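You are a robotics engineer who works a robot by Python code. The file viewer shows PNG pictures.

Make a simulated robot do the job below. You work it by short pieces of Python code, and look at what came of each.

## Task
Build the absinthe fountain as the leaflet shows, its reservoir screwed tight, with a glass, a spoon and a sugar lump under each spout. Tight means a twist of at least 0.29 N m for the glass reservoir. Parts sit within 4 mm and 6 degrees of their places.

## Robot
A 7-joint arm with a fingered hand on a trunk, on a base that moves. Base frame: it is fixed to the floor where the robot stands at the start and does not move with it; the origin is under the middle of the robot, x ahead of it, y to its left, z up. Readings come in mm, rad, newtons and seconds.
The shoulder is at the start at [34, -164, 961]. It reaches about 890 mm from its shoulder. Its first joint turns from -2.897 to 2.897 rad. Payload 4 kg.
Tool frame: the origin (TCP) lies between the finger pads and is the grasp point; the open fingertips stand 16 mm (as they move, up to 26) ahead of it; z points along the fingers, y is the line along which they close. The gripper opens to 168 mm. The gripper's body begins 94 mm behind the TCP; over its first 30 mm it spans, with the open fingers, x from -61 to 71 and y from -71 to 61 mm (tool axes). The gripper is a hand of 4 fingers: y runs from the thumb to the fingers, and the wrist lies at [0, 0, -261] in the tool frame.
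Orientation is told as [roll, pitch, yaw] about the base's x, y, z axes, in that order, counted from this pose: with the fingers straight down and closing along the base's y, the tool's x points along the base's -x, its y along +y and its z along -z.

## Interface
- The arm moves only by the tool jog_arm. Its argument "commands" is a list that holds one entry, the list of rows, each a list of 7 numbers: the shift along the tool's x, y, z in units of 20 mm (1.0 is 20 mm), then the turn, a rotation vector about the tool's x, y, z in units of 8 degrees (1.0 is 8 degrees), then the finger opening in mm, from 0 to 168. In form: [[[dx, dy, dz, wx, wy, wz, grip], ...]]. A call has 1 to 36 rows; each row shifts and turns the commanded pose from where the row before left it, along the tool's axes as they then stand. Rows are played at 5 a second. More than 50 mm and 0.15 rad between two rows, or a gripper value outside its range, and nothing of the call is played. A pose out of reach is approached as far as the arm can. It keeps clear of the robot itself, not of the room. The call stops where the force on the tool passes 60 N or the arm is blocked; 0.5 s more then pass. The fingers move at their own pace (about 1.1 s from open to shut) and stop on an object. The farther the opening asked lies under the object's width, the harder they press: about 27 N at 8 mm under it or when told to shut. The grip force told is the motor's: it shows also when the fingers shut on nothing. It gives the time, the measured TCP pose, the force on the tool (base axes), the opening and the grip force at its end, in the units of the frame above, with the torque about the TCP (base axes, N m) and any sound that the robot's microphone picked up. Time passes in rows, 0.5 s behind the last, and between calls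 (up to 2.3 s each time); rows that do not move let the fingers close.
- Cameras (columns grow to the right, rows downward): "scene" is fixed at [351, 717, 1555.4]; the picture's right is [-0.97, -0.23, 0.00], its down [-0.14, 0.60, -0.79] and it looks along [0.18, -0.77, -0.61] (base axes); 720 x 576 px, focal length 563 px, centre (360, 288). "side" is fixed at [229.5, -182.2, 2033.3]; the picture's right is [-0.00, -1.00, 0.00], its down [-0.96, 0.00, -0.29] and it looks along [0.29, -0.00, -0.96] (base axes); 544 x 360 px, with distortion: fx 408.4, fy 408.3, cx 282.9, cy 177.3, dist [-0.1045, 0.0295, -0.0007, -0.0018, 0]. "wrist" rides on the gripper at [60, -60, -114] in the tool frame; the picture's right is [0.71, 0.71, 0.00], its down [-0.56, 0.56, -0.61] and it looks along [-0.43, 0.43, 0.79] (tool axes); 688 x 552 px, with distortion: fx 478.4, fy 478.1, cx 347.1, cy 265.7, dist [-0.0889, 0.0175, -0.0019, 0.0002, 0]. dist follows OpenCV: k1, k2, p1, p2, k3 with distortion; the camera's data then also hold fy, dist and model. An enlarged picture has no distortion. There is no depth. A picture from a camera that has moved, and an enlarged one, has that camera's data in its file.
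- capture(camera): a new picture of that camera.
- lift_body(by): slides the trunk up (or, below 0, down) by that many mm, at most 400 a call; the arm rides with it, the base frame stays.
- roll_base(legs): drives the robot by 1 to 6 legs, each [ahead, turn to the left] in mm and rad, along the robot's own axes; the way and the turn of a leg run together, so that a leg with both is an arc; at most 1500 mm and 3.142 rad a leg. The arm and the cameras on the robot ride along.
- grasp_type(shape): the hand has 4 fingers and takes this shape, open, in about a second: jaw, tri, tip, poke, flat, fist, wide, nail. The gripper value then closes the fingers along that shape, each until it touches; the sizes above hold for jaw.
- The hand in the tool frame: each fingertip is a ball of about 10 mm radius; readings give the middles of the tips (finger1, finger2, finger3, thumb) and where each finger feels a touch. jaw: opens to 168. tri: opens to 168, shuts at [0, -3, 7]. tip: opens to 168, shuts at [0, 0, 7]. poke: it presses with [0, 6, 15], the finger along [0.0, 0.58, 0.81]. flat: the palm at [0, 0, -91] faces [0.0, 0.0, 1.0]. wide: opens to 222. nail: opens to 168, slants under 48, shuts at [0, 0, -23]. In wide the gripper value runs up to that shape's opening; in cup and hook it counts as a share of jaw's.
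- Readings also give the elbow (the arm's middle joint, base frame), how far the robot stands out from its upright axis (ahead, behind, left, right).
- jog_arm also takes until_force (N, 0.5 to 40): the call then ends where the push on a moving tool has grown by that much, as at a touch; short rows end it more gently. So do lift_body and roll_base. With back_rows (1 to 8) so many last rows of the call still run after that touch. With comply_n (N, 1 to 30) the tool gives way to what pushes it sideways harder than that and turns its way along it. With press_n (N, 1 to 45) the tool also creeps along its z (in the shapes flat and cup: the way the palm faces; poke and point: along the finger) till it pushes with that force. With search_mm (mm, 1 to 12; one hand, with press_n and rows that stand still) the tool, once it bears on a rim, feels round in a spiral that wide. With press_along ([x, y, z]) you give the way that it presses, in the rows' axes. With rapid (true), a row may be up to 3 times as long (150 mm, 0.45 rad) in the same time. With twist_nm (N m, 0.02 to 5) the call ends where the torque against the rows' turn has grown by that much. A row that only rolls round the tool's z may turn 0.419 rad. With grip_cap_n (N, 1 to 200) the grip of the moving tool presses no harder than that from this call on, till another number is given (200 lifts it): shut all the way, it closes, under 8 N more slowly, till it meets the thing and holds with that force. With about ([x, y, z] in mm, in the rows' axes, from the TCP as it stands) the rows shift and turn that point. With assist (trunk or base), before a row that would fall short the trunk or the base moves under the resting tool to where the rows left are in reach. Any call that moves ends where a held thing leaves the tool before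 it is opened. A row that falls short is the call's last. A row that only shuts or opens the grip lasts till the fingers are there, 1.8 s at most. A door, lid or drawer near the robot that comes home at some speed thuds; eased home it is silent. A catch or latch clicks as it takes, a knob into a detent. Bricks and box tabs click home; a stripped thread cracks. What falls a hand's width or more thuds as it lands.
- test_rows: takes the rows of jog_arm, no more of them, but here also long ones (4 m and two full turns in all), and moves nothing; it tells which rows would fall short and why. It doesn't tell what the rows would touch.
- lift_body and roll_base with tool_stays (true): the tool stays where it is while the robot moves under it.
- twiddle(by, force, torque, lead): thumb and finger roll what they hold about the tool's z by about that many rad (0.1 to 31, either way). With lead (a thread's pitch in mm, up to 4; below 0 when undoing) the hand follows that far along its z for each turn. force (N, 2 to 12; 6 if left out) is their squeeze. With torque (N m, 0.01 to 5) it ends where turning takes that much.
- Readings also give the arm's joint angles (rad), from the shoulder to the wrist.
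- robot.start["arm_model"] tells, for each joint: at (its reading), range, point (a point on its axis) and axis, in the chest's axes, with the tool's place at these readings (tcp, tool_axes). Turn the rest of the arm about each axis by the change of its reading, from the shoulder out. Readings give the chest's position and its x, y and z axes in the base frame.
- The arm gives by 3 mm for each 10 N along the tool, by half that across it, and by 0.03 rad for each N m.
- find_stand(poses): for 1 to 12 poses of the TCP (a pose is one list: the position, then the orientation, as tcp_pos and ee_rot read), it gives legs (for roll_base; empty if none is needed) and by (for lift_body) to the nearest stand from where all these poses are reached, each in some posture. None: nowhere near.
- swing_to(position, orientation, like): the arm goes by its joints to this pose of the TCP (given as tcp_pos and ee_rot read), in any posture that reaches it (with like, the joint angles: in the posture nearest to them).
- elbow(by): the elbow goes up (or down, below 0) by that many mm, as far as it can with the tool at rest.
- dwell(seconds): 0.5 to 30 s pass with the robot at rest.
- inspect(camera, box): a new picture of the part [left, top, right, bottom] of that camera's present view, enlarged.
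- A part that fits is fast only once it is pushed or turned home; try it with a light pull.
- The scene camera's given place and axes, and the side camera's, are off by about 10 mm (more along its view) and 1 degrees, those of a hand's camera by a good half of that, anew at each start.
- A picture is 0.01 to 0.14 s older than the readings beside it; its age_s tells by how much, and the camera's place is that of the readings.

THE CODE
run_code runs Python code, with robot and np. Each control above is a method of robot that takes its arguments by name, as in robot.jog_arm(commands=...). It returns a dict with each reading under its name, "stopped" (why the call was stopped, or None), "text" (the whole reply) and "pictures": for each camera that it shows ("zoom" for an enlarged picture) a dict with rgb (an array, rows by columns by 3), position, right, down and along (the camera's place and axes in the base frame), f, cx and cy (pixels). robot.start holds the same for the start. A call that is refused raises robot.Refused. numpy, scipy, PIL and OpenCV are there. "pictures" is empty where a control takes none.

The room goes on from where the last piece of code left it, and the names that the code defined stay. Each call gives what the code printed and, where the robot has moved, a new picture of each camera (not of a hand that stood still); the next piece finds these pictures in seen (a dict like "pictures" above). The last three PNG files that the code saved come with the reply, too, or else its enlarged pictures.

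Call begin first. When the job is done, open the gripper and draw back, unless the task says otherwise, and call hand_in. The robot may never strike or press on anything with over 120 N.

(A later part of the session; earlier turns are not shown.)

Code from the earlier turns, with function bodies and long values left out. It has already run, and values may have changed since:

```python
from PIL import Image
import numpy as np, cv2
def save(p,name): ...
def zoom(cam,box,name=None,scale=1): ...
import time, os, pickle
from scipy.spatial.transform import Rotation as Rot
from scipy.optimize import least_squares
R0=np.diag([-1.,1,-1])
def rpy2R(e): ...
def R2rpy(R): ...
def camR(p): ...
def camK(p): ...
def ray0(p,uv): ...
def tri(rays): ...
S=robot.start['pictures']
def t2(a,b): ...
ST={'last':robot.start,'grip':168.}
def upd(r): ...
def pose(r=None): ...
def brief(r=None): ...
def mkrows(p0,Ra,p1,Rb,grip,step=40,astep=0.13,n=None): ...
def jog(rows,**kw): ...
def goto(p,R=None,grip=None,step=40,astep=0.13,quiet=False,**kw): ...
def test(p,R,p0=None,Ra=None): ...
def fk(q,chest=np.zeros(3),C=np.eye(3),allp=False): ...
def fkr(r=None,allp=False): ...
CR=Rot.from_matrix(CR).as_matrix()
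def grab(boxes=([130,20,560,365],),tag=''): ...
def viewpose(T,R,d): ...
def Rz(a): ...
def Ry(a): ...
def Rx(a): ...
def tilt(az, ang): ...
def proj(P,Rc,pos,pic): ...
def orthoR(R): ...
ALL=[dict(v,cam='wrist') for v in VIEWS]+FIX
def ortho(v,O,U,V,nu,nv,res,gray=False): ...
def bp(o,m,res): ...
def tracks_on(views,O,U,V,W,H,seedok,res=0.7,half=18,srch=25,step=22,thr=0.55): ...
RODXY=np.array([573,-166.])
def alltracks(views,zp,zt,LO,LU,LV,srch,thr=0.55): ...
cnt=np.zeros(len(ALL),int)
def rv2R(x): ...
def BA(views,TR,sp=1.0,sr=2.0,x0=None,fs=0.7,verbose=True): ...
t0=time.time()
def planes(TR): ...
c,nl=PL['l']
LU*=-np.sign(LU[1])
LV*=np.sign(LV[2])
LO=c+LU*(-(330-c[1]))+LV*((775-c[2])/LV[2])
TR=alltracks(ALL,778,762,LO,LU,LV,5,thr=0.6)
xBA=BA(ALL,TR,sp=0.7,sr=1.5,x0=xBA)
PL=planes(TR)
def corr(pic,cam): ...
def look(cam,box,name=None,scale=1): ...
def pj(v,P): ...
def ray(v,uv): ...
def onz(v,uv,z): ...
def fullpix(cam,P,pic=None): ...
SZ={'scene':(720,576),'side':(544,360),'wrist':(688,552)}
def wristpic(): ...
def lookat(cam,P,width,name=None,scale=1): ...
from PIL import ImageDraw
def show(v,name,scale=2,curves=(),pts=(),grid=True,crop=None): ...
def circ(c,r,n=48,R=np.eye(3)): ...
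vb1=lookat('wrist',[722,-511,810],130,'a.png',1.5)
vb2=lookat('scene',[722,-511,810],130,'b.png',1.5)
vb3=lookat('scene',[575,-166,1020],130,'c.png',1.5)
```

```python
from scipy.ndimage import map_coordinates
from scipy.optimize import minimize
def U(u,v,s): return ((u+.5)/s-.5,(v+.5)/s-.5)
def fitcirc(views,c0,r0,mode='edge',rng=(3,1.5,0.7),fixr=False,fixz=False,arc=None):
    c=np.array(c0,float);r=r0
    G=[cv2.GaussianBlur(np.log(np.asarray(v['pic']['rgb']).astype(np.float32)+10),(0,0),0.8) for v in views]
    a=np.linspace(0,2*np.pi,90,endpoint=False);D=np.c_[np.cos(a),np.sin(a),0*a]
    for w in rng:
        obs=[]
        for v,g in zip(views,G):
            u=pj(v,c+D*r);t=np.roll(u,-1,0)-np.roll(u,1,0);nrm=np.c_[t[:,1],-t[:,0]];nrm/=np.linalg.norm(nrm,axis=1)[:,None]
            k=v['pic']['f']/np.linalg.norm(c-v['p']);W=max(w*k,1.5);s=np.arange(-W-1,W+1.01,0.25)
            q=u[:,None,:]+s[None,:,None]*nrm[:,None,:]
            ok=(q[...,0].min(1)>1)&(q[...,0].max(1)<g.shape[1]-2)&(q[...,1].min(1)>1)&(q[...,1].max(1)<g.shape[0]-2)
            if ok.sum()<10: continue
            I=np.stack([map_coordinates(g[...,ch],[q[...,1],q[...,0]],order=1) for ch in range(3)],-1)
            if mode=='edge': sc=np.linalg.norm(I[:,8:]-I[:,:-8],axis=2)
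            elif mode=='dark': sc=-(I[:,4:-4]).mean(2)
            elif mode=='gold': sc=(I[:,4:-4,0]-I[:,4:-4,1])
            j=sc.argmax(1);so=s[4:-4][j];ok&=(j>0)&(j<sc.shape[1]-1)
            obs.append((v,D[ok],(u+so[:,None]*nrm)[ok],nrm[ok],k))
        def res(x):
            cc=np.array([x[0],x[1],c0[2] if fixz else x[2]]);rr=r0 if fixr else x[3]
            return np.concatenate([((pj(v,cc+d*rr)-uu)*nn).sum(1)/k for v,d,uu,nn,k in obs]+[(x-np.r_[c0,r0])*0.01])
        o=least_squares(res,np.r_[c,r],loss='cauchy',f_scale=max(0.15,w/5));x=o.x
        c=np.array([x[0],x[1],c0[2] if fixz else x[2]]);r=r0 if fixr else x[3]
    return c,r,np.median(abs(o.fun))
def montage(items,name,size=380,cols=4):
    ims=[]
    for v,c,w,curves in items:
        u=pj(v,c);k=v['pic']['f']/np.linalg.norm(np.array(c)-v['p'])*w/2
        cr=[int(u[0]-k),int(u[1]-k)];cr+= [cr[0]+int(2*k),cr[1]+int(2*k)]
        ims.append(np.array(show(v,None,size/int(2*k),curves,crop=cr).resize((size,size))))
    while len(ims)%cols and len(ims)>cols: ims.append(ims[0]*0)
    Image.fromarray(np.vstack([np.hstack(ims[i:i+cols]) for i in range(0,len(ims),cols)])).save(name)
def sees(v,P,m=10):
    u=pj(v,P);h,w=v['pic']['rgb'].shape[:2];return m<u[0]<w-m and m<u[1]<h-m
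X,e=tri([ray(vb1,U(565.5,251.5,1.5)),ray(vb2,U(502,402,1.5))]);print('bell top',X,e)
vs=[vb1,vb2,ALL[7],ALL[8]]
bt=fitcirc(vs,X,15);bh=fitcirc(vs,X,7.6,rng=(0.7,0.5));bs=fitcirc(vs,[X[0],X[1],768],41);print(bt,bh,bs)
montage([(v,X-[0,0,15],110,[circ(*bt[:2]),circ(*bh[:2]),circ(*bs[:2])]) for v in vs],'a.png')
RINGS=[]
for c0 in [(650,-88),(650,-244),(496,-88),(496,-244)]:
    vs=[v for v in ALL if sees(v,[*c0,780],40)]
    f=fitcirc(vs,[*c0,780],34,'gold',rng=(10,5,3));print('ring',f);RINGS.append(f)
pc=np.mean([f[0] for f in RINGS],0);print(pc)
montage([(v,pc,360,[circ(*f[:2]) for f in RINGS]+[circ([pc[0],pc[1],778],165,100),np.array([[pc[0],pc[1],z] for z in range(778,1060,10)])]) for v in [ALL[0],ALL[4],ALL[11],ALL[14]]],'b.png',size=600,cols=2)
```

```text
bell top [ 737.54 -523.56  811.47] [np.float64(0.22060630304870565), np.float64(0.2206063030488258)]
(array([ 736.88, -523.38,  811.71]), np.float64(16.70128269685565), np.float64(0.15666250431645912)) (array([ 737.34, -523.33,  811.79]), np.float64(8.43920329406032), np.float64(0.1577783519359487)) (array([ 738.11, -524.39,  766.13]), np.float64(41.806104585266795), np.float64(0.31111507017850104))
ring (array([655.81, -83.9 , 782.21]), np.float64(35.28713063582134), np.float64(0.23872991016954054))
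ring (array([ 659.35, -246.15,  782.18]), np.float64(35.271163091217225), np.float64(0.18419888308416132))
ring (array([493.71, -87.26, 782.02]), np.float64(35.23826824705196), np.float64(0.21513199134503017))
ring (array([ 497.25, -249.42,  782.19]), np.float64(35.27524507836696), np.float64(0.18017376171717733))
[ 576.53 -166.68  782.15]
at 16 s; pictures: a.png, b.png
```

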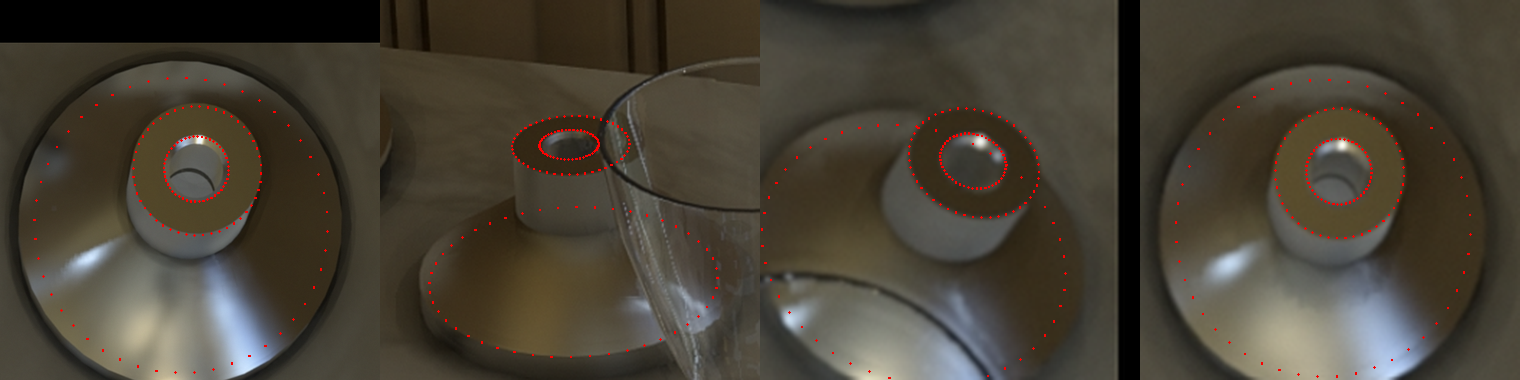

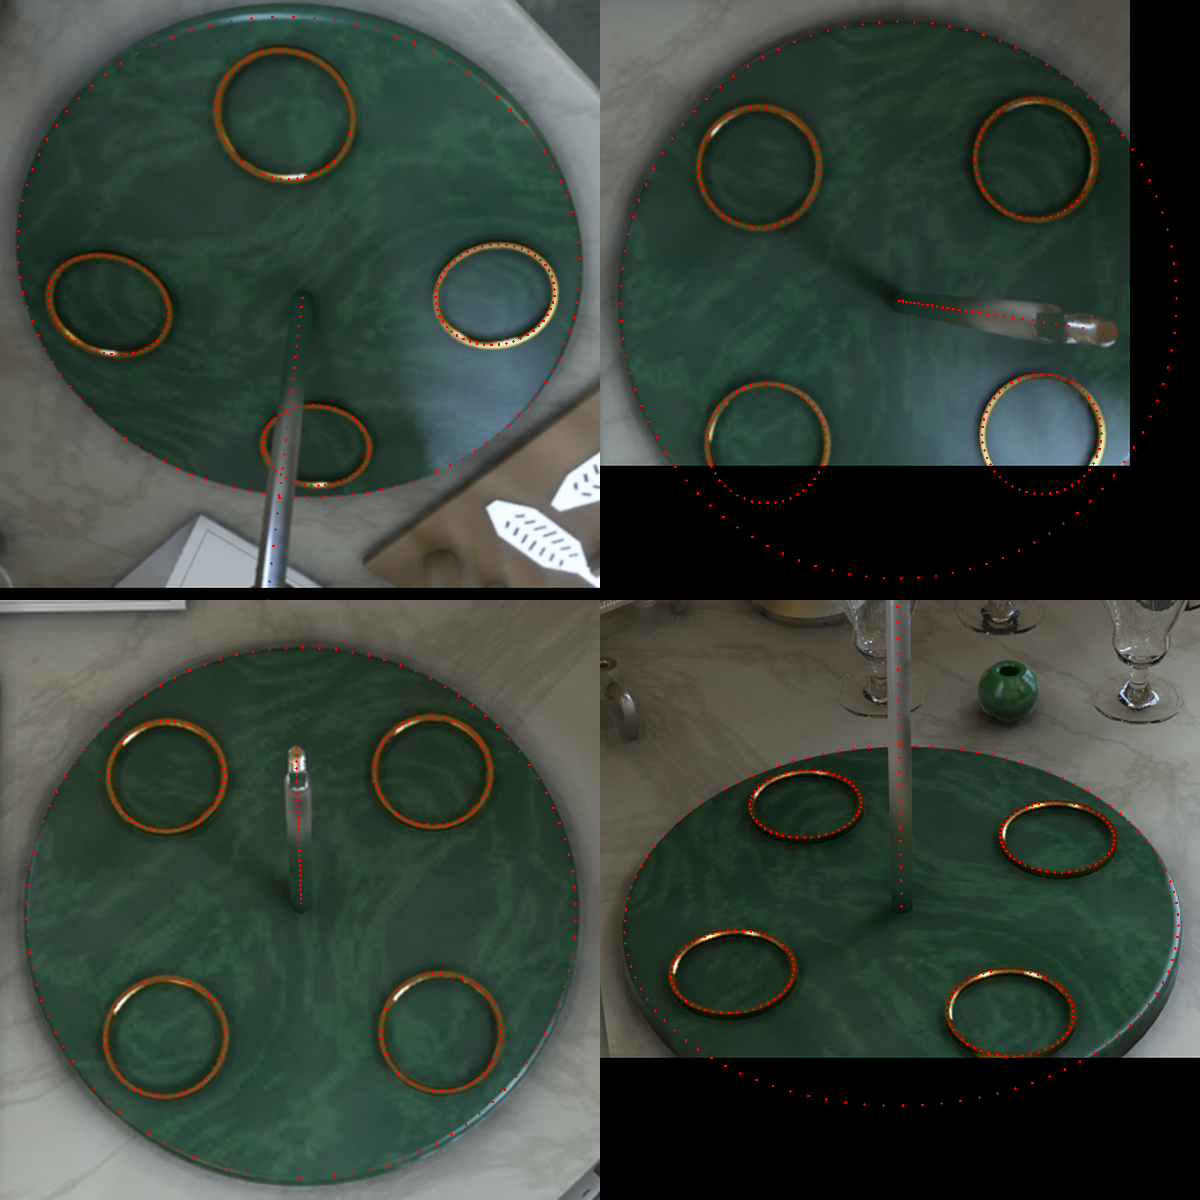

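```python
vbead_w=lookat('wrist',[560,-410,785],80)
vgl_w=look('wrist',[240,110,620,415])
vman_w=look('wrist',[100,0,440,272])
R=tilt(0,60)@Rz(-225)@R0
goto([480,-100,1180],R)
R=tilt(0,90)@Rz(-180)@R0
print(test([520,150,1120],R))
goto([520,150,1120],R)
vbead_s=lookat('side',[560,-410,785],80)
vgl_s=look('side',[320,125,450,240]); vman_s=look('side',[260,45,430,160])
vgl_c=look('scene',[320,165,460,277]); vman_c=look('scene',[180,175,320,287])
for sh in ['jaw','tip','nail']:
    upd(robot.grasp_type(shape=sh)); print(sh,ST['last']['fingertips'],ST['last']['grip_width'])
    lookat('scene',pose()[0]-[80,0,0],420,sh+'.png',1.3)
```

```text
t 18.4 p [ 481.   -99.5 1178.3] rpy(deg) [-50.94  37.99 115.91] F [1.1, 0.7, 0.0] M [0.01, 0.03, 0.04] w 167.8 gf 0.1 stop: None
would fall short: row 2, 3, 4 (row 2: joint 3, 4 at its end (1 is at the shoulder); short by 31.0 mm and 0.122 rad; another posture of the arm reaches the last pose; with assist the robot looks for a place from which the rows are in reach)
fingertips at the last pose, as now bent (base frame): [[527.0, 152.0, 1212.0], [527.0, 59.0, 1119.0], [527.0, 151.0, 1026.0], [527.0, 245.0, 1119.0]]
t 20.0 p [ 496.9   -0.8 1157.7] rpy(deg) [-52.94  58.1  119.46] F [-1.1, -0.2, -0.3] M [-0.01, -0.02, -0.02] w 167.8 gf 0.0 stop: None
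jaw [[92.5, 0.1, 7.5], [-0.1, 93.0, 6.9], [-93.5, 0.6, 7.5], [0.1, -93.4, 7.4]] 167.8
tip [[121.3, -0.1, -11.2], [-0.1, 93.0, 6.9], [-121.7, 0.2, -11.8], [0.1, -93.4, 7.4]] 167.8
nail [[124.0, 0.6, -12.9], [-0.1, 93.0, 6.9], [-124.3, 0.1, -12.3], [0.1, -93.4, 7.4]] 167.8
at 23 s; pictures: scene, wrist, side, jaw.png, tip.png, nail.png
```

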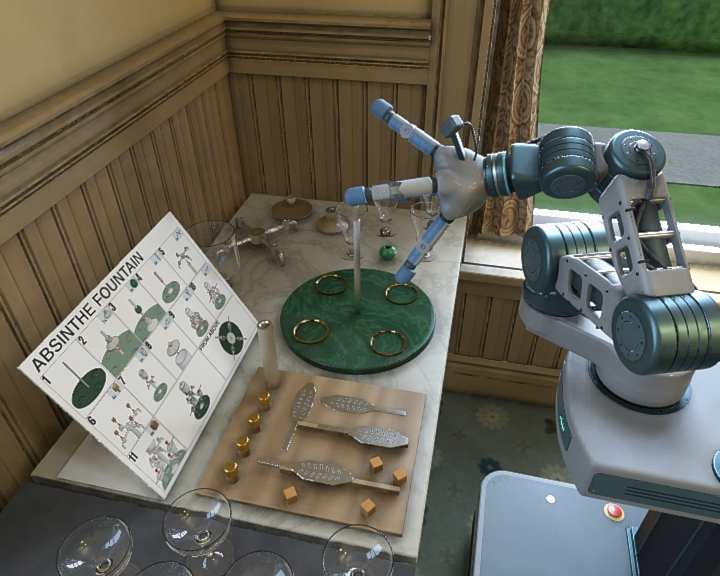

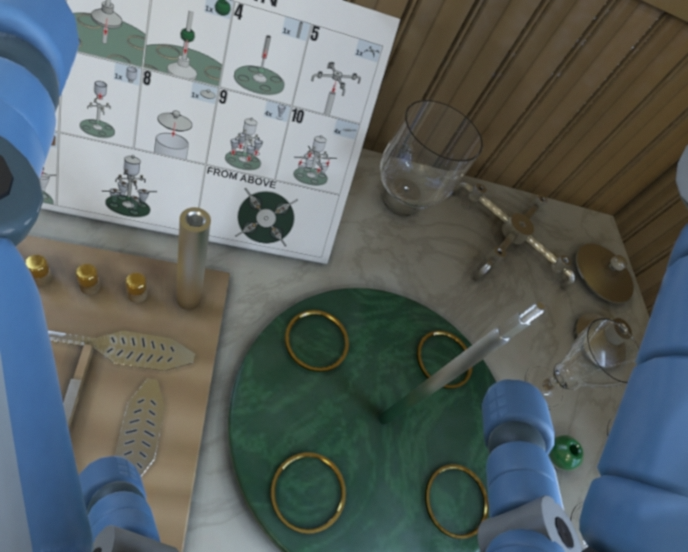

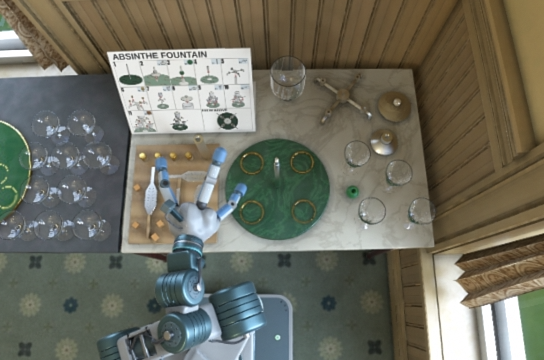

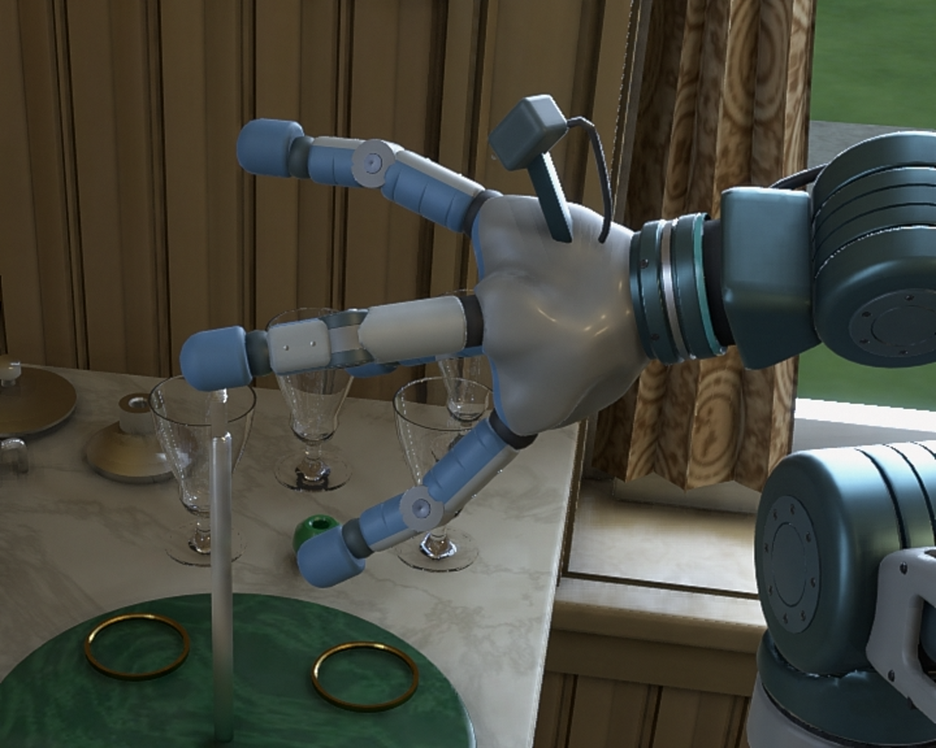

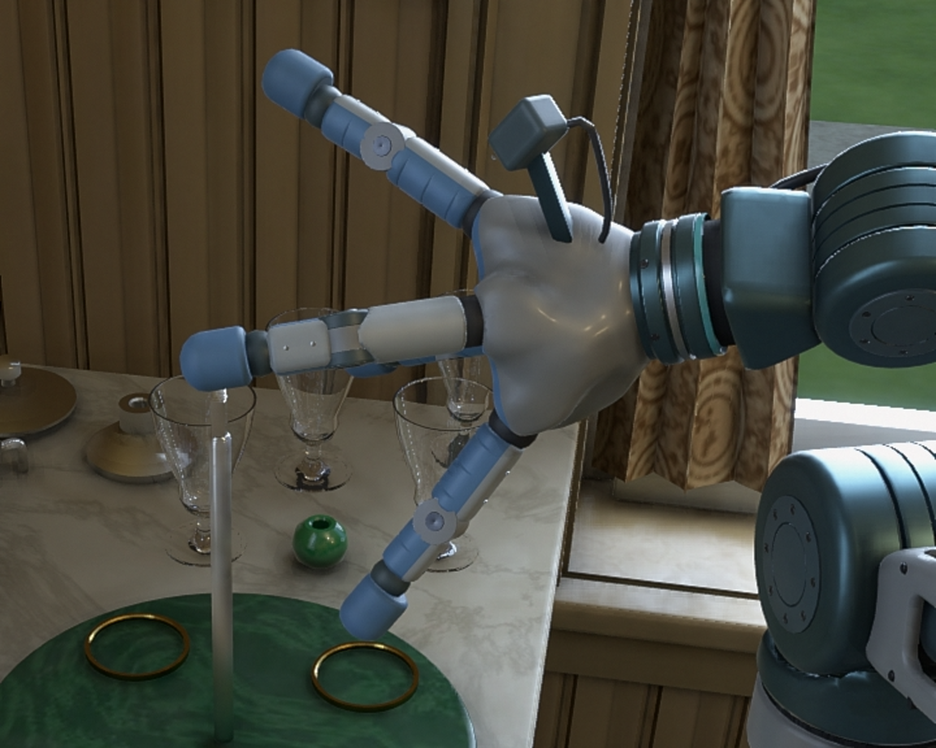

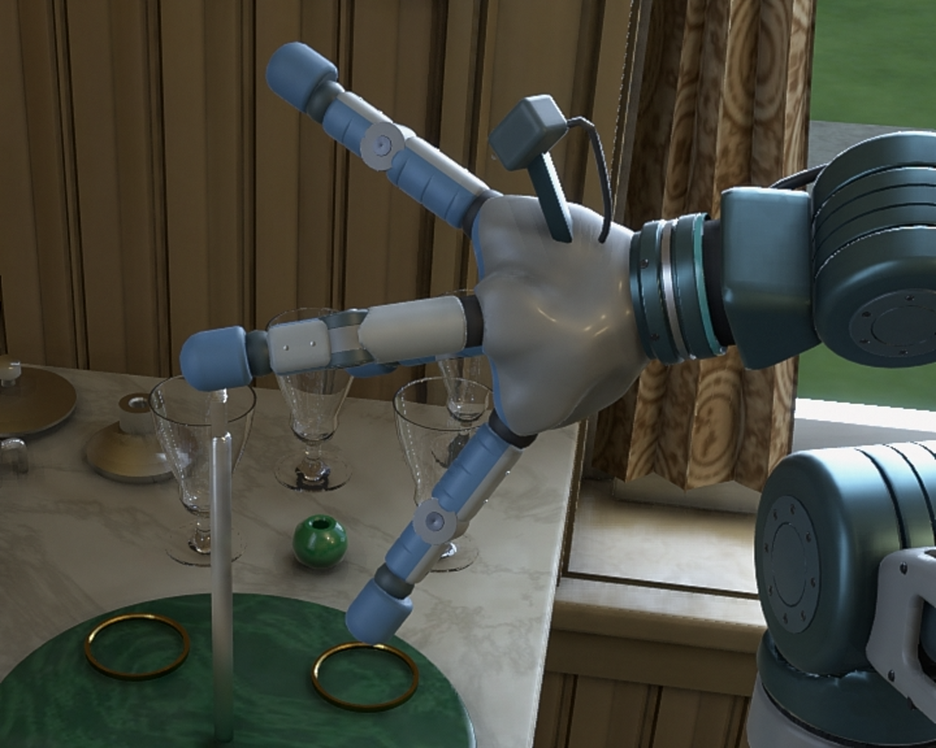

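```python
def setgrip(g,**kw):
    return jog([[0,0,0,0,0,0,g]],**kw)
HS={}
ims=[]
for sh in ['nail','tip','tri','jaw']:
    upd(robot.grasp_type(shape=sh)); ST['grip']=168
    for g in [168,100,60,48,30,16,0]:
        if g!=168: setgrip(g)
        r=ST['last'];HS[sh,g]=np.array(r['fingertips']);print(sh,g,r['fingertips'],r['grip_width'],r['grip_force'])
        if (sh,g) in [('nail',30),('nail',0),('tip',30),('tri',168),('tri',30),('jaw',30)]:
            a=lookat('scene',pose()[0]-[60,0,0],300);b=lookat('side',pose()[0]-[60,0,0],400)
            ims.append(np.hstack([np.array(show(a,None,1).resize((540,432))),np.array(show(b,None,1).resize((653,432)))]))
            HS[sh,g,'v']=(a,b)
Image.fromarray(np.vstack(ims[:3])).save('a.png');Image.fromarray(np.vstack(ims[3:])).save('b.png')
print(ST['last']['text'])
```

```text
nail 168 [[124.0, 0.6, -12.9], [-0.1, 93.0, 6.9], [-124.3, 0.1, -12.3], [0.1, -93.4, 7.4]] 167.8 0.0
nail 100 [[124.0, 0.6, -12.9], [-1.1, 60.1, 7.2], [-124.3, 0.1, -12.3], [0.1, -58.2, 7.2]] 100.1 0.0
nail 60 [[122.6, -0.7, -11.3], [0.2, 35.5, -6.9], [-123.4, -0.1, -12.1], [-0.1, -36.5, -7.8]] 61.2 0.1
nail 48 [[124.1, 0.1, -11.6], [-0.1, 33.4, -22.4], [-124.8, 0.6, -12.9], [0.7, -32.5, -22.1]] 48.2 0.1
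nail 30 [[124.1, -0.1, -12.5], [-0.6, 23.9, -23.6], [-124.9, -0.1, -13.4], [0.7, -25.1, -23.4]] 30.3 0.1
nail 16 [[122.8, 0.0, -12.0], [0.3, 16.4, -24.2], [-123.3, -0.1, -11.8], [-0.6, -16.5, -22.2]] 15.6 0.0
nail 0 [[120.6, -0.4, -9.8], [-0.2, 6.0, -25.9], [-121.5, 0.4, -9.9], [-1.0, -6.4, -25.0]] 0.0 27.1
tip 168 [[122.6, 0.6, -12.7], [0.3, 85.7, 9.5], [-122.9, -0.2, -12.2], [0.4, -87.8, 7.7]] 164.5 0.0
tip 100 [[123.6, -0.5, -11.8], [0.0, 59.3, 7.2], [-123.3, -1.1, -11.9], [0.1, -58.5, 7.2]] 99.3 0.1
tip 60 [[123.9, 0.0, -12.5], [-0.9, 38.5, 7.0], [-124.6, -0.2, -12.0], [0.6, -39.1, 6.1]] 60.4 0.1
tip 48 [[123.9, 0.0, -12.5], [-0.3, 31.1, 6.1], [-124.6, -0.2, -12.0], [0.0, -30.6, 5.9]] 47.6 0.1
tip 30 [[123.9, 0.0, -11.9], [0.0, 25.2, 7.5], [-124.4, -0.4, -11.9], [0.6, -24.1, 7.5]] 29.6 0.1
tip 16 [[118.6, -0.9, -8.2], [0.8, 6.1, 0.7], [-117.8, -0.6, -8.4], [-0.4, -9.1, 1.7]] 17.1 0.0
tip 0 [[120.4, 0.0, -10.5], [0.0, 8.6, 6.5], [-121.3, 0.0, -10.7], [-0.5, -5.0, 5.4]] 0.0 26.9
tri 168 [[93.9, -0.3, 6.1], [-0.1, 82.6, 10.1], [-94.0, 0.4, 6.0], [0.6, -87.6, 8.7]] 166.5 0.1
tri 100 [[59.1, -0.2, 7.0], [-0.7, 58.7, 7.2], [-58.8, 0.0, 7.4], [-0.4, -58.8, 6.6]] 99.0 0.1
tri 60 [[37.2, -0.1, 5.4], [0.2, 38.0, 6.6], [-37.9, -0.5, 6.0], [0.6, -39.3, 5.9]] 60.1 0.2
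tri 48 [[27.6, 0.7, 4.0], [-0.8, 27.7, 4.9], [-28.1, 0.0, 4.7], [0.2, -30.2, 5.0]] 47.3 0.1
tri 30 [[22.5, -0.2, 5.9], [-0.4, 21.5, 5.8], [-21.8, 0.2, 5.6], [0.4, -24.8, 5.4]] 30.1 0.0
tri 16 [[15.8, -0.3, 5.9], [0.0, 17.6, 5.7], [-16.0, 0.0, 6.1], [-0.8, -17.9, 7.6]] 15.2 0.0
tri 0 [[8.1, -0.2, 6.9], [0.4, 8.4, 7.9], [-8.9, 0.2, 9.0], [-1.0, -9.3, 6.3]] 0.0 27.2
jaw 168 [[89.2, -0.6, 9.8], [-0.1, 84.7, 9.7], [-88.8, -0.9, 8.4], [0.2, -86.9, 8.6]] 167.9 0.0
jaw 100 [[59.0, 0.0, 7.4], [0.2, 58.9, 6.6], [-58.6, -0.1, 7.4], [-0.6, -59.1, 7.2]] 99.4 0.0
jaw 60 [[38.8, 0.3, 5.6], [0.2, 39.2, 6.1], [-38.8, -0.6, 4.8], [0.4, -38.6, 6.6]] 61.5 0.1
jaw 48 [[32.6, -0.3, 5.7], [0.6, 31.6, 6.3], [-32.7, -0.5, 5.9], [-0.3, -32.1, 6.9]] 46.5 0.0
jaw 30 [[24.8, -0.4, 6.1], [-0.1, 24.0, 7.3], [-24.9, -0.4, 6.5], [0.0, -25.4, 7.2]] 30.8 0.0
jaw 16 [[10.8, -0.6, 2.6], [-0.2, 10.2, 1.5], [-11.1, -0.3, 2.2], [-0.3, -10.5, 2.8]] 17.6 0.0
jaw 0 [[10.0, 0.0, 8.0], [0.9, 9.4, 6.8], [-9.7, 0.0, 8.1], [-0.6, -8.7, 7.5]] 0.2 27.2
time_s: 59.0
tcp_pos: [496.9, -0.8, 1157.8]
ee_rot: [-0.924, 1.014, 2.087]
force: [-0.9, -0.2, -0.4]
mean force: [0.08, -0.06, -0.08]
moment: [-0.01, 0.01, -0.01]
grip_width: 0.2
grip_force: 27.2
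shape: jaw
fingertips: [[10.0, 0.0, 8.0], [0.9, 9.4, 6.8], [-9.7, 0.0, 8.1], [-0.6, -8.7, 7.5]]
joint angles: [0.49, 0.71, -1.457, 2.562, -1.337, 0.48, 2.512]
elbow: [115.8, 161.7, 1105.7]
joints allow a turn about the tool's z of: [0.349, -5.411]
trunk travel left (down, up): [-525.0, 65.0]
robot x, y, heading: [-1.1, 0.1, 0.003]
stands out: [521.0, 255.0, 267.0, 267.0]
chest position: [-0.6, -0.1, 1040.3]
chest axes: [[1.0, 0.0, 0.0], [0.0, 1.0, -0.0001], [0.0, 0.0001, 1.0]]
at 59 s; pictures: scene, wrist, side, a.png, b.png
```

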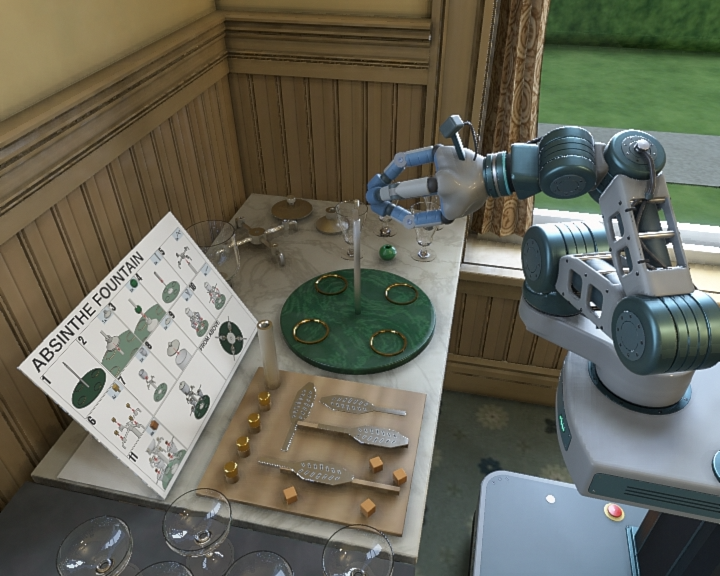

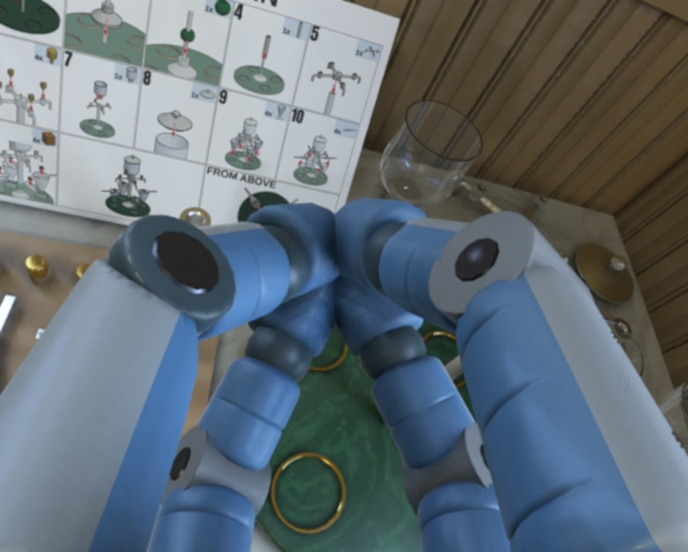

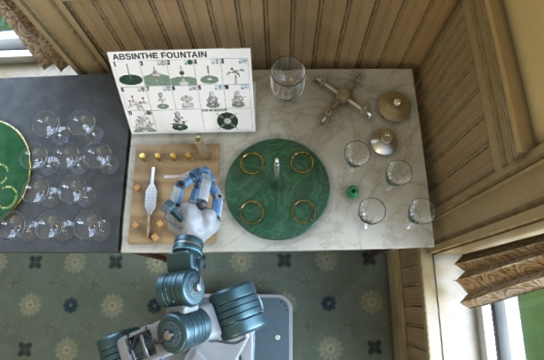

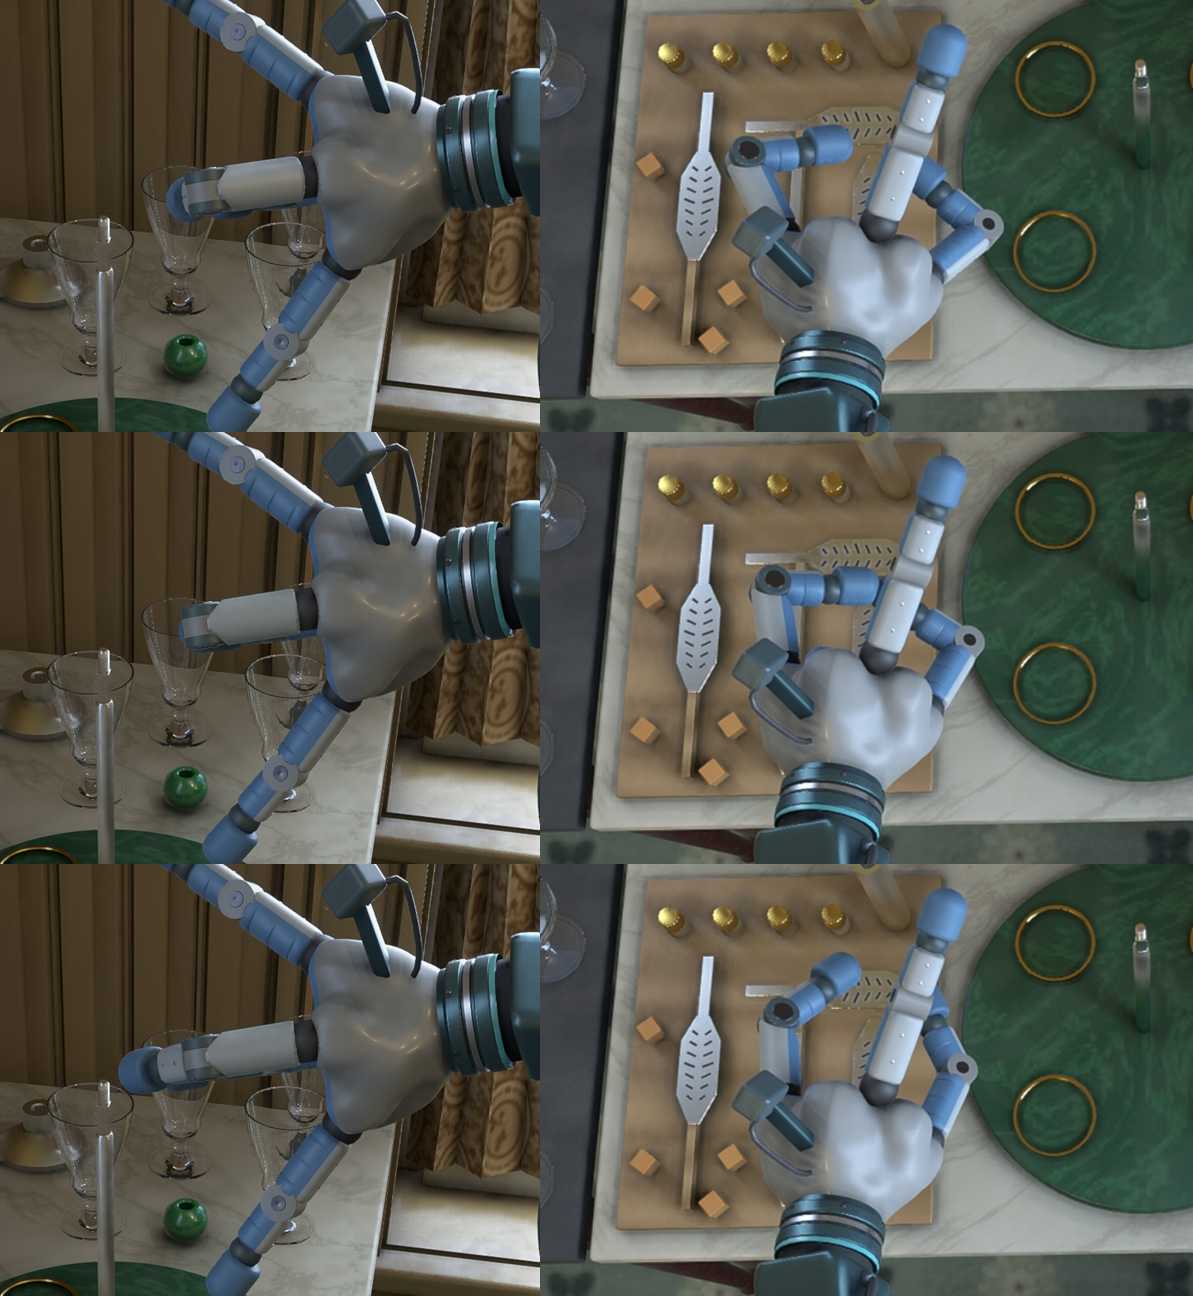

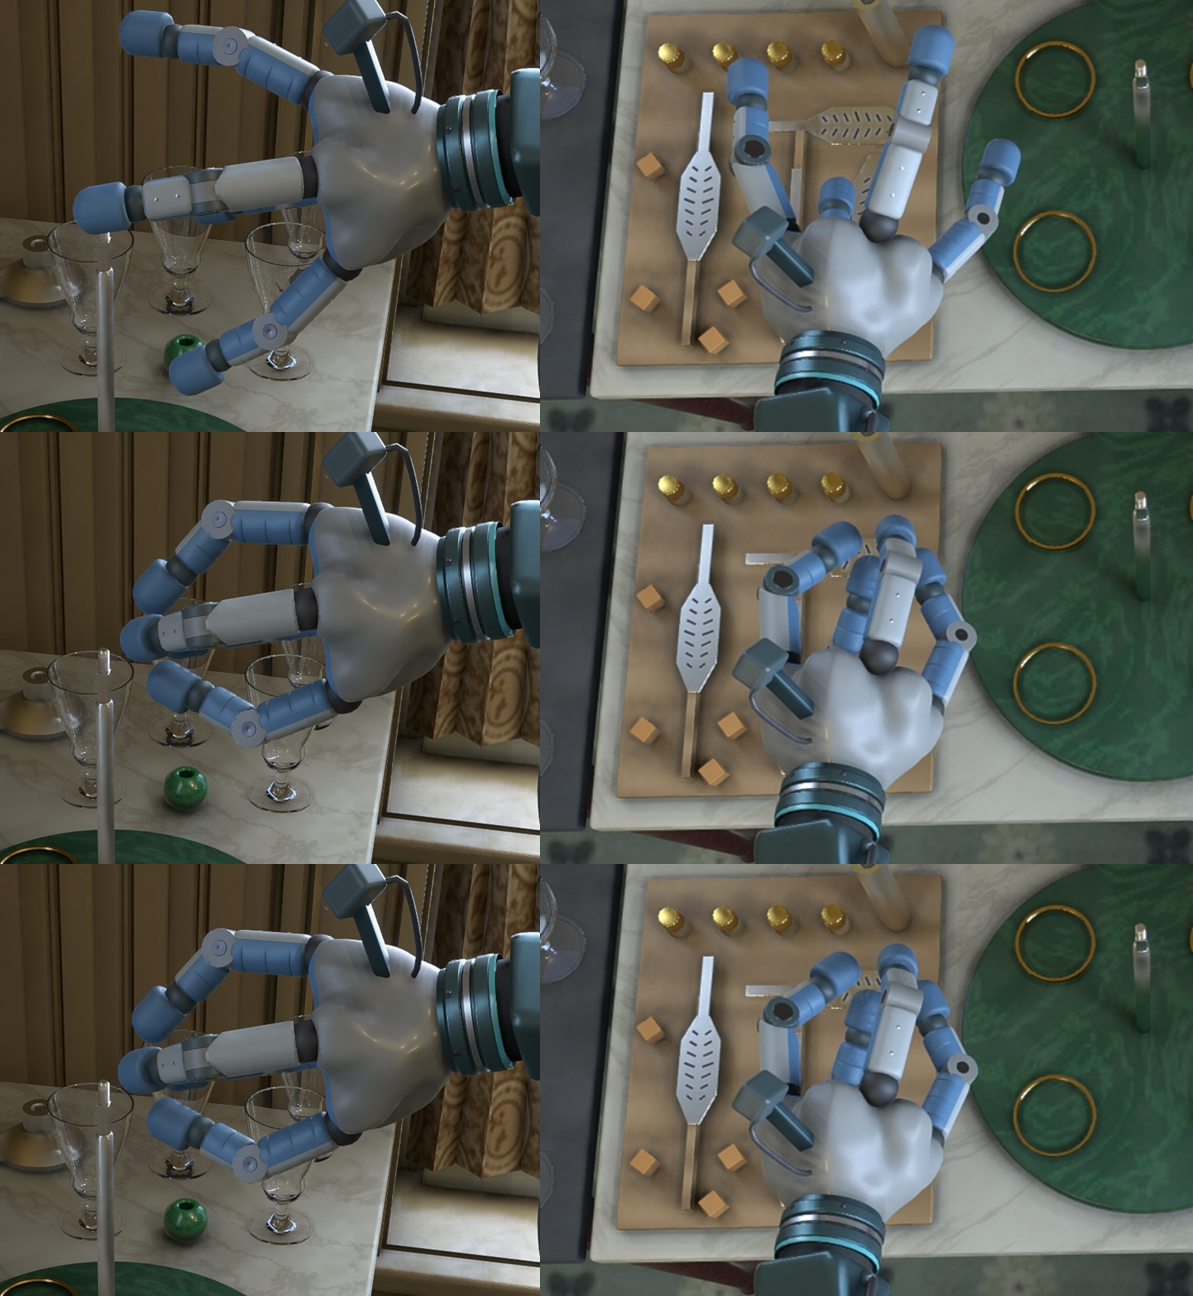

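```python
show(vgl_c,'a.png',1.6);show(vman_c,'b.png',1.6);show(vman_s,'c.png',2)
```

```text
at 59 s; pictures: a.png, b.png, c.png
```

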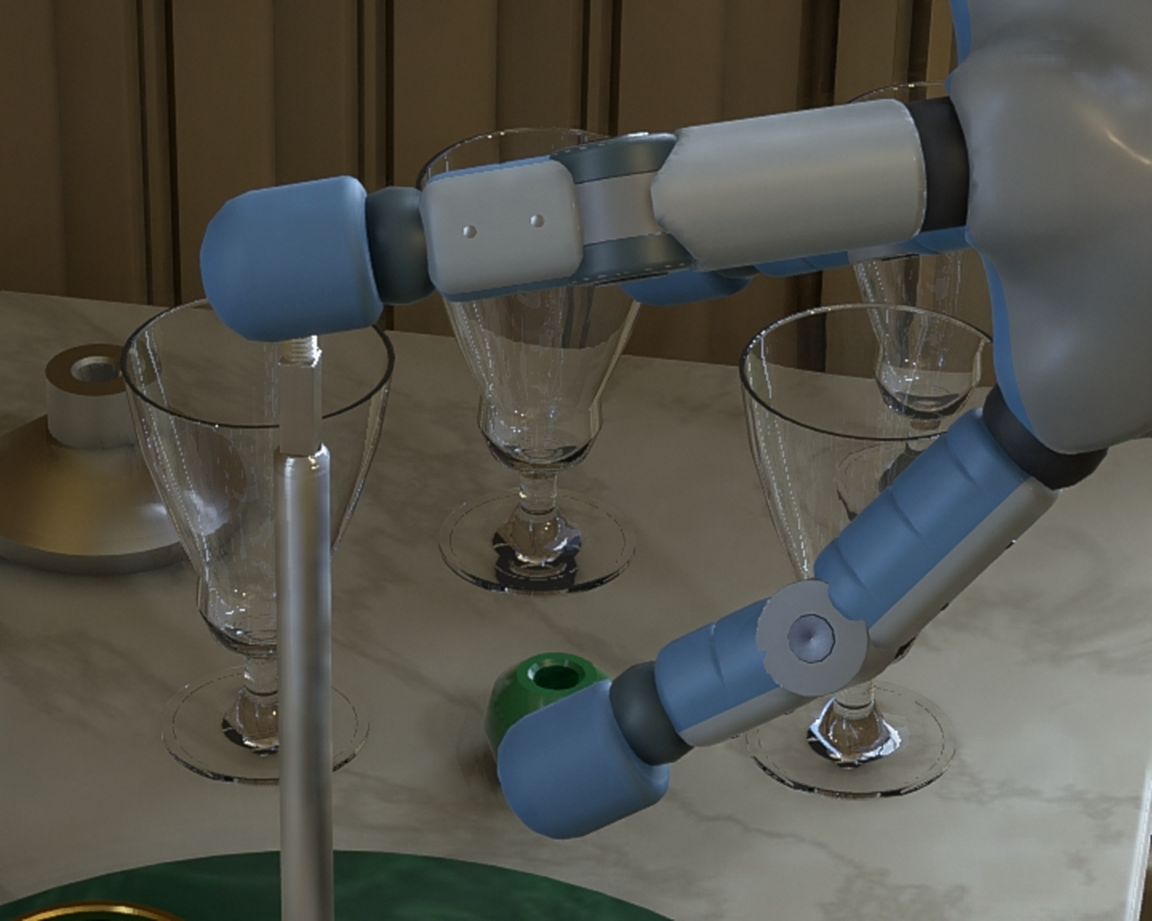

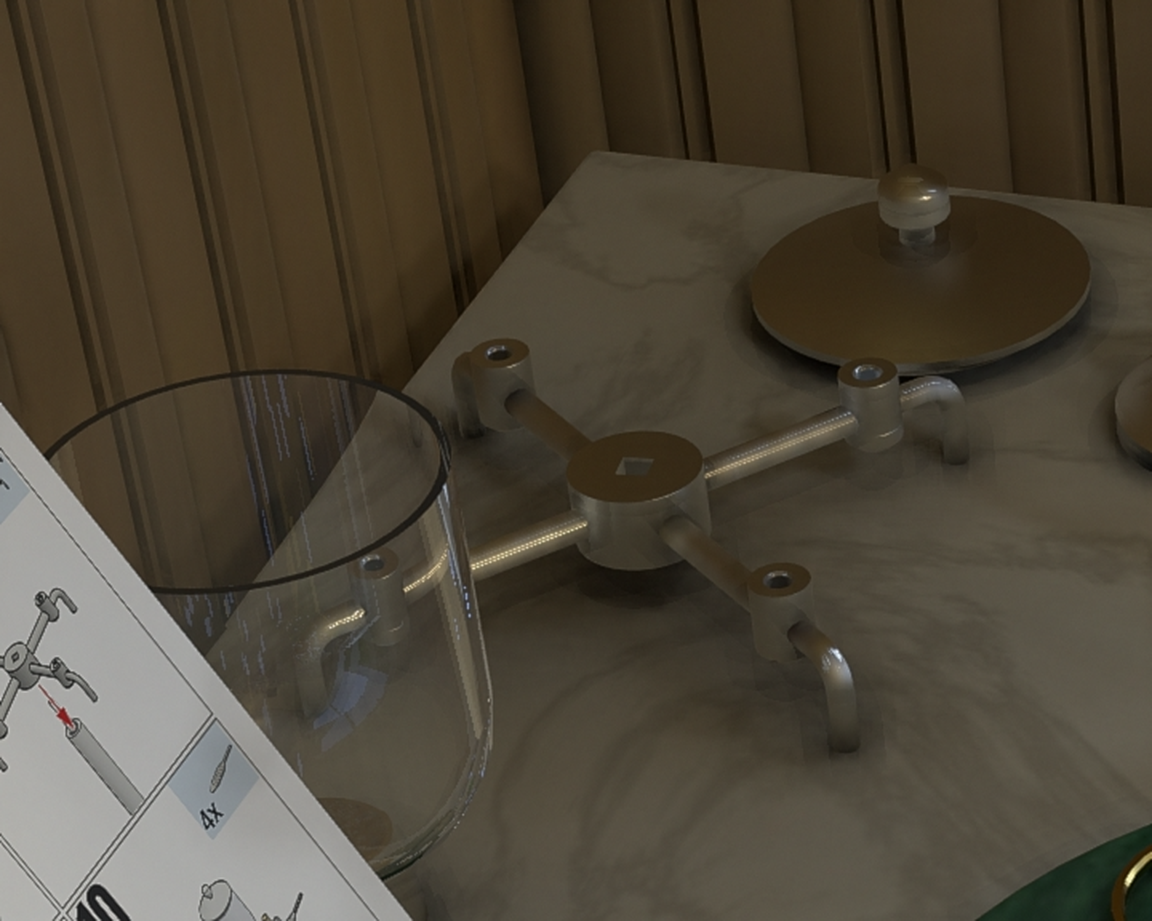

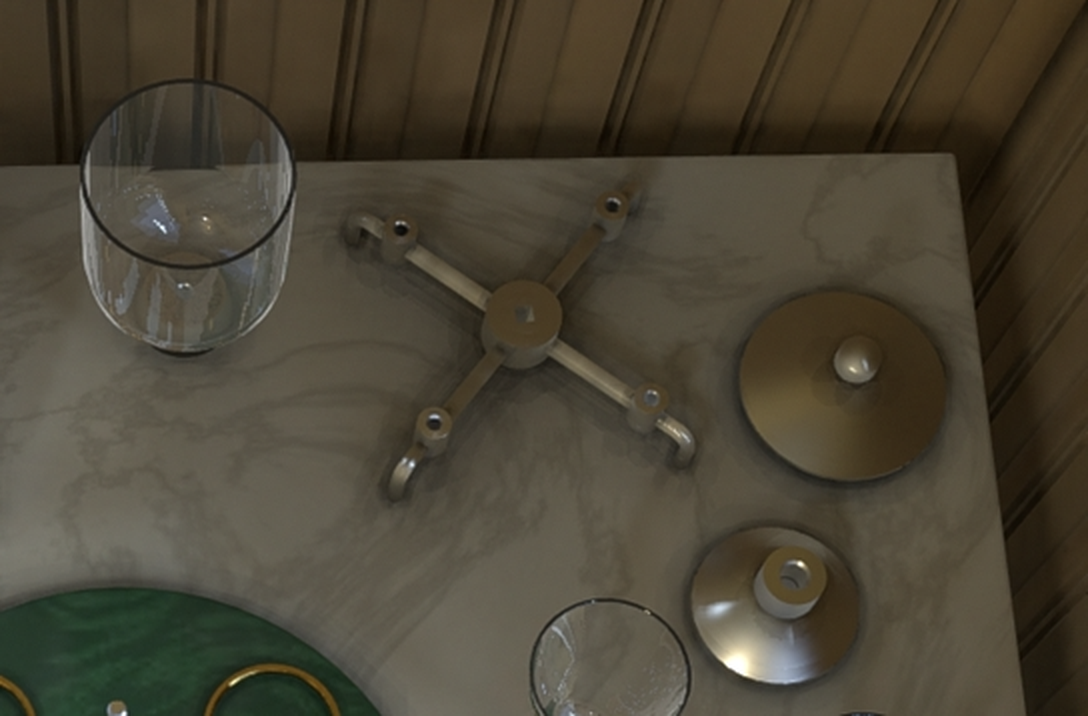

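```python
def T2(a,b): return tri([ray(vman_c,U(*a,1.6)),ray(vman_s,U(*b,2))])
MV=[]
for a,b in [((499,353),(612,205)),((868,373),(652,397)),((779,580),(435,421)),((374,564),(401,228))]:
    X,e=T2(a,b);vs=[v for v in (vman_c,vman_s,ALL[7],vman_w) if sees(v,X)];f=fitcirc(vs,X,9,rng=(1.5,1,.7));MV.append(f);print('valve',X,e[0],f)
X,e=T2((635,466),(523,314));hub=fitcirc([vman_c,vman_s,ALL[7]],X,22);print('hub',X,hub)
print('valve mean',np.mean([f[0] for f in MV],0),[np.degrees(np.arctan2(*(f[0]-hub[0])[[1,0]])) for f in MV],[np.linalg.norm((f[0]-hub[0])[:2]) for f in MV])
print('spout tips',onz(vman_c,U(843,746,1.6),762),onz(vman_c,U(956,458,1.6),762))
X,e=T2((913,178),(857,355));print('knob top',X,e);lid=fitcirc([vman_c,vman_s,ALL[7]],[X[0],X[1],772],58,rng=(6,3,1.5,.7));print('lid',lid)
X,e=T2((240,478),(188,174));res_=fitcirc([vman_c,vman_s,ALL[7],ALL[6]],X,55,'dark',rng=(6,3,2));print('res',X,res_)
GL=[]
for b in [(366,181),(626,297),(457,530),(772,534)]:
    X=onz(vgl_s,U(*b,2),890)
    vs=[v for v in (vgl_s,vgl_w,ALL[7],ALL[8],ALL[14],vb2,vb3) if sees(v,X,-30)]
    f=fitcirc(vs,X,40,'dark',rng=(8,5,3,1.5));GL.append(f);print('glass',f)
montage([(v,[570,-480,850],420,[circ(*f[:2]) for f in GL]+[circ([*f[0][:2],763],32) for f in GL]) for v in (vgl_s,ALL[14])],'a.png',size=700)
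montage([(v,[900,-380,800],520,[circ(*f[:2]) for f in MV+[hub,lid,res_]]) for v in (vman_s,vman_c)],'b.png',size=700)
print('table corner',T2((595,152),(953,155)))
sv=corr(dict(S['side']),'side')
def fullray(cam,uv):
    pic=S[cam];v=corr(pic,cam);K,d=camK(pic);n=cv2.undistortPoints(np.array([[uv]],float),K,d)[0,0];dd=v['R']@np.array([n[0],n[1],1.]);return v['p'],dd/np.linalg.norm(dd)
def fz(cam,uv,z):
    o,d=fullray(cam,uv);return o+d*(z-o[2])/d[2]
print('front edge',fz('side',(122,251.5),762),fz('side',(280,250),762),fz('side',(433,246),762),'scene',fz('scene',(466,216),762),fz('scene',(417,558),762))
show(vbead_w,'c.png',1.3)
```

```text
valve [ 961.98 -438.87  805.66] 0.18162633478731424 (array([ 962.33, -439.1 ,  805.54]), np.float64(9.173009351318527), np.float64(0.25287091491015795))
valve [ 843.45 -454.85  805.23] 0.585892784759802 (array([ 843.38, -454.48,  805.56]), np.float64(9.30560482190612), np.float64(0.2116513823977083))
valve [ 828.34 -335.73  805.45] 0.6499237838602131 (array([ 827.87, -335.23,  805.63]), np.float64(9.460797261845796), np.float64(0.2432195784142337))
valve [ 950.48 -320.59  801.73] 0.9397851448982191 (array([ 950.31, -320.8 ,  802.46]), np.float64(8.702312486758766), np.float64(0.2574682857114913))
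hub [ 894.28 -386.39  804.79] (array([ 895.05, -387.27,  804.1 ]), np.float64(20.71345807472652), np.float64(0.22736587815342685))
valve mean [ 895.97 -387.4   804.8 ] [np.float64(-37.6132228249619), np.float64(-127.55474643122778), np.float64(142.23675305694655), np.float64(50.26157516060067)] [np.float64(84.92804810344334), np.float64(84.77722721670797), np.float64(84.97957232568305), np.float64(86.44162246766741)]
spout tips [ 804.73 -316.35  762.  ] [ 824.96 -477.98  762.  ]
knob top [ 866.52 -566.81  812.4 ] [np.float64(0.19555617510693696), np.float64(0.1955561751067814)]
lid (array([ 868.64, -569.98,  772.21]), np.float64(58.1369077402004), np.float64(0.31142622319475455))
res [ 916.04 -199.54  911.39] (array([ 917.27, -199.54,  911.36]), np.float64(54.34756849239882), np.float64(0.15778880486039198))
glass (array([ 651.62, -406.39,  891.5 ]), np.float64(38.860628926833094), np.float64(0.21654824061433497))
glass (array([ 592.25, -528.62,  891.74]), np.float64(38.84676019258905), np.float64(0.22663819598499868))
glass (array([ 476.22, -440.04,  891.65]), np.float64(38.57954931573013), np.float64(0.3430769347071633))
glass (array([ 475.05, -588.77,  892.07]), np.float64(38.97443437751017), np.float64(0.4138063885320293))
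table corner (array([1022.77, -649.77,  760.37]), [np.float64(0.2960132861293144), np.float64(0.2960132861294561)])
front edge [368.87 317.84 762.  ] [ 378.32 -176.41  762.  ] [ 388.61 -659.21  762.  ] scene [ 389.94 -658.34  762.  ] [366.45 322.42 762.  ]
at 59 s; pictures: a.png, b.png, c.png
```

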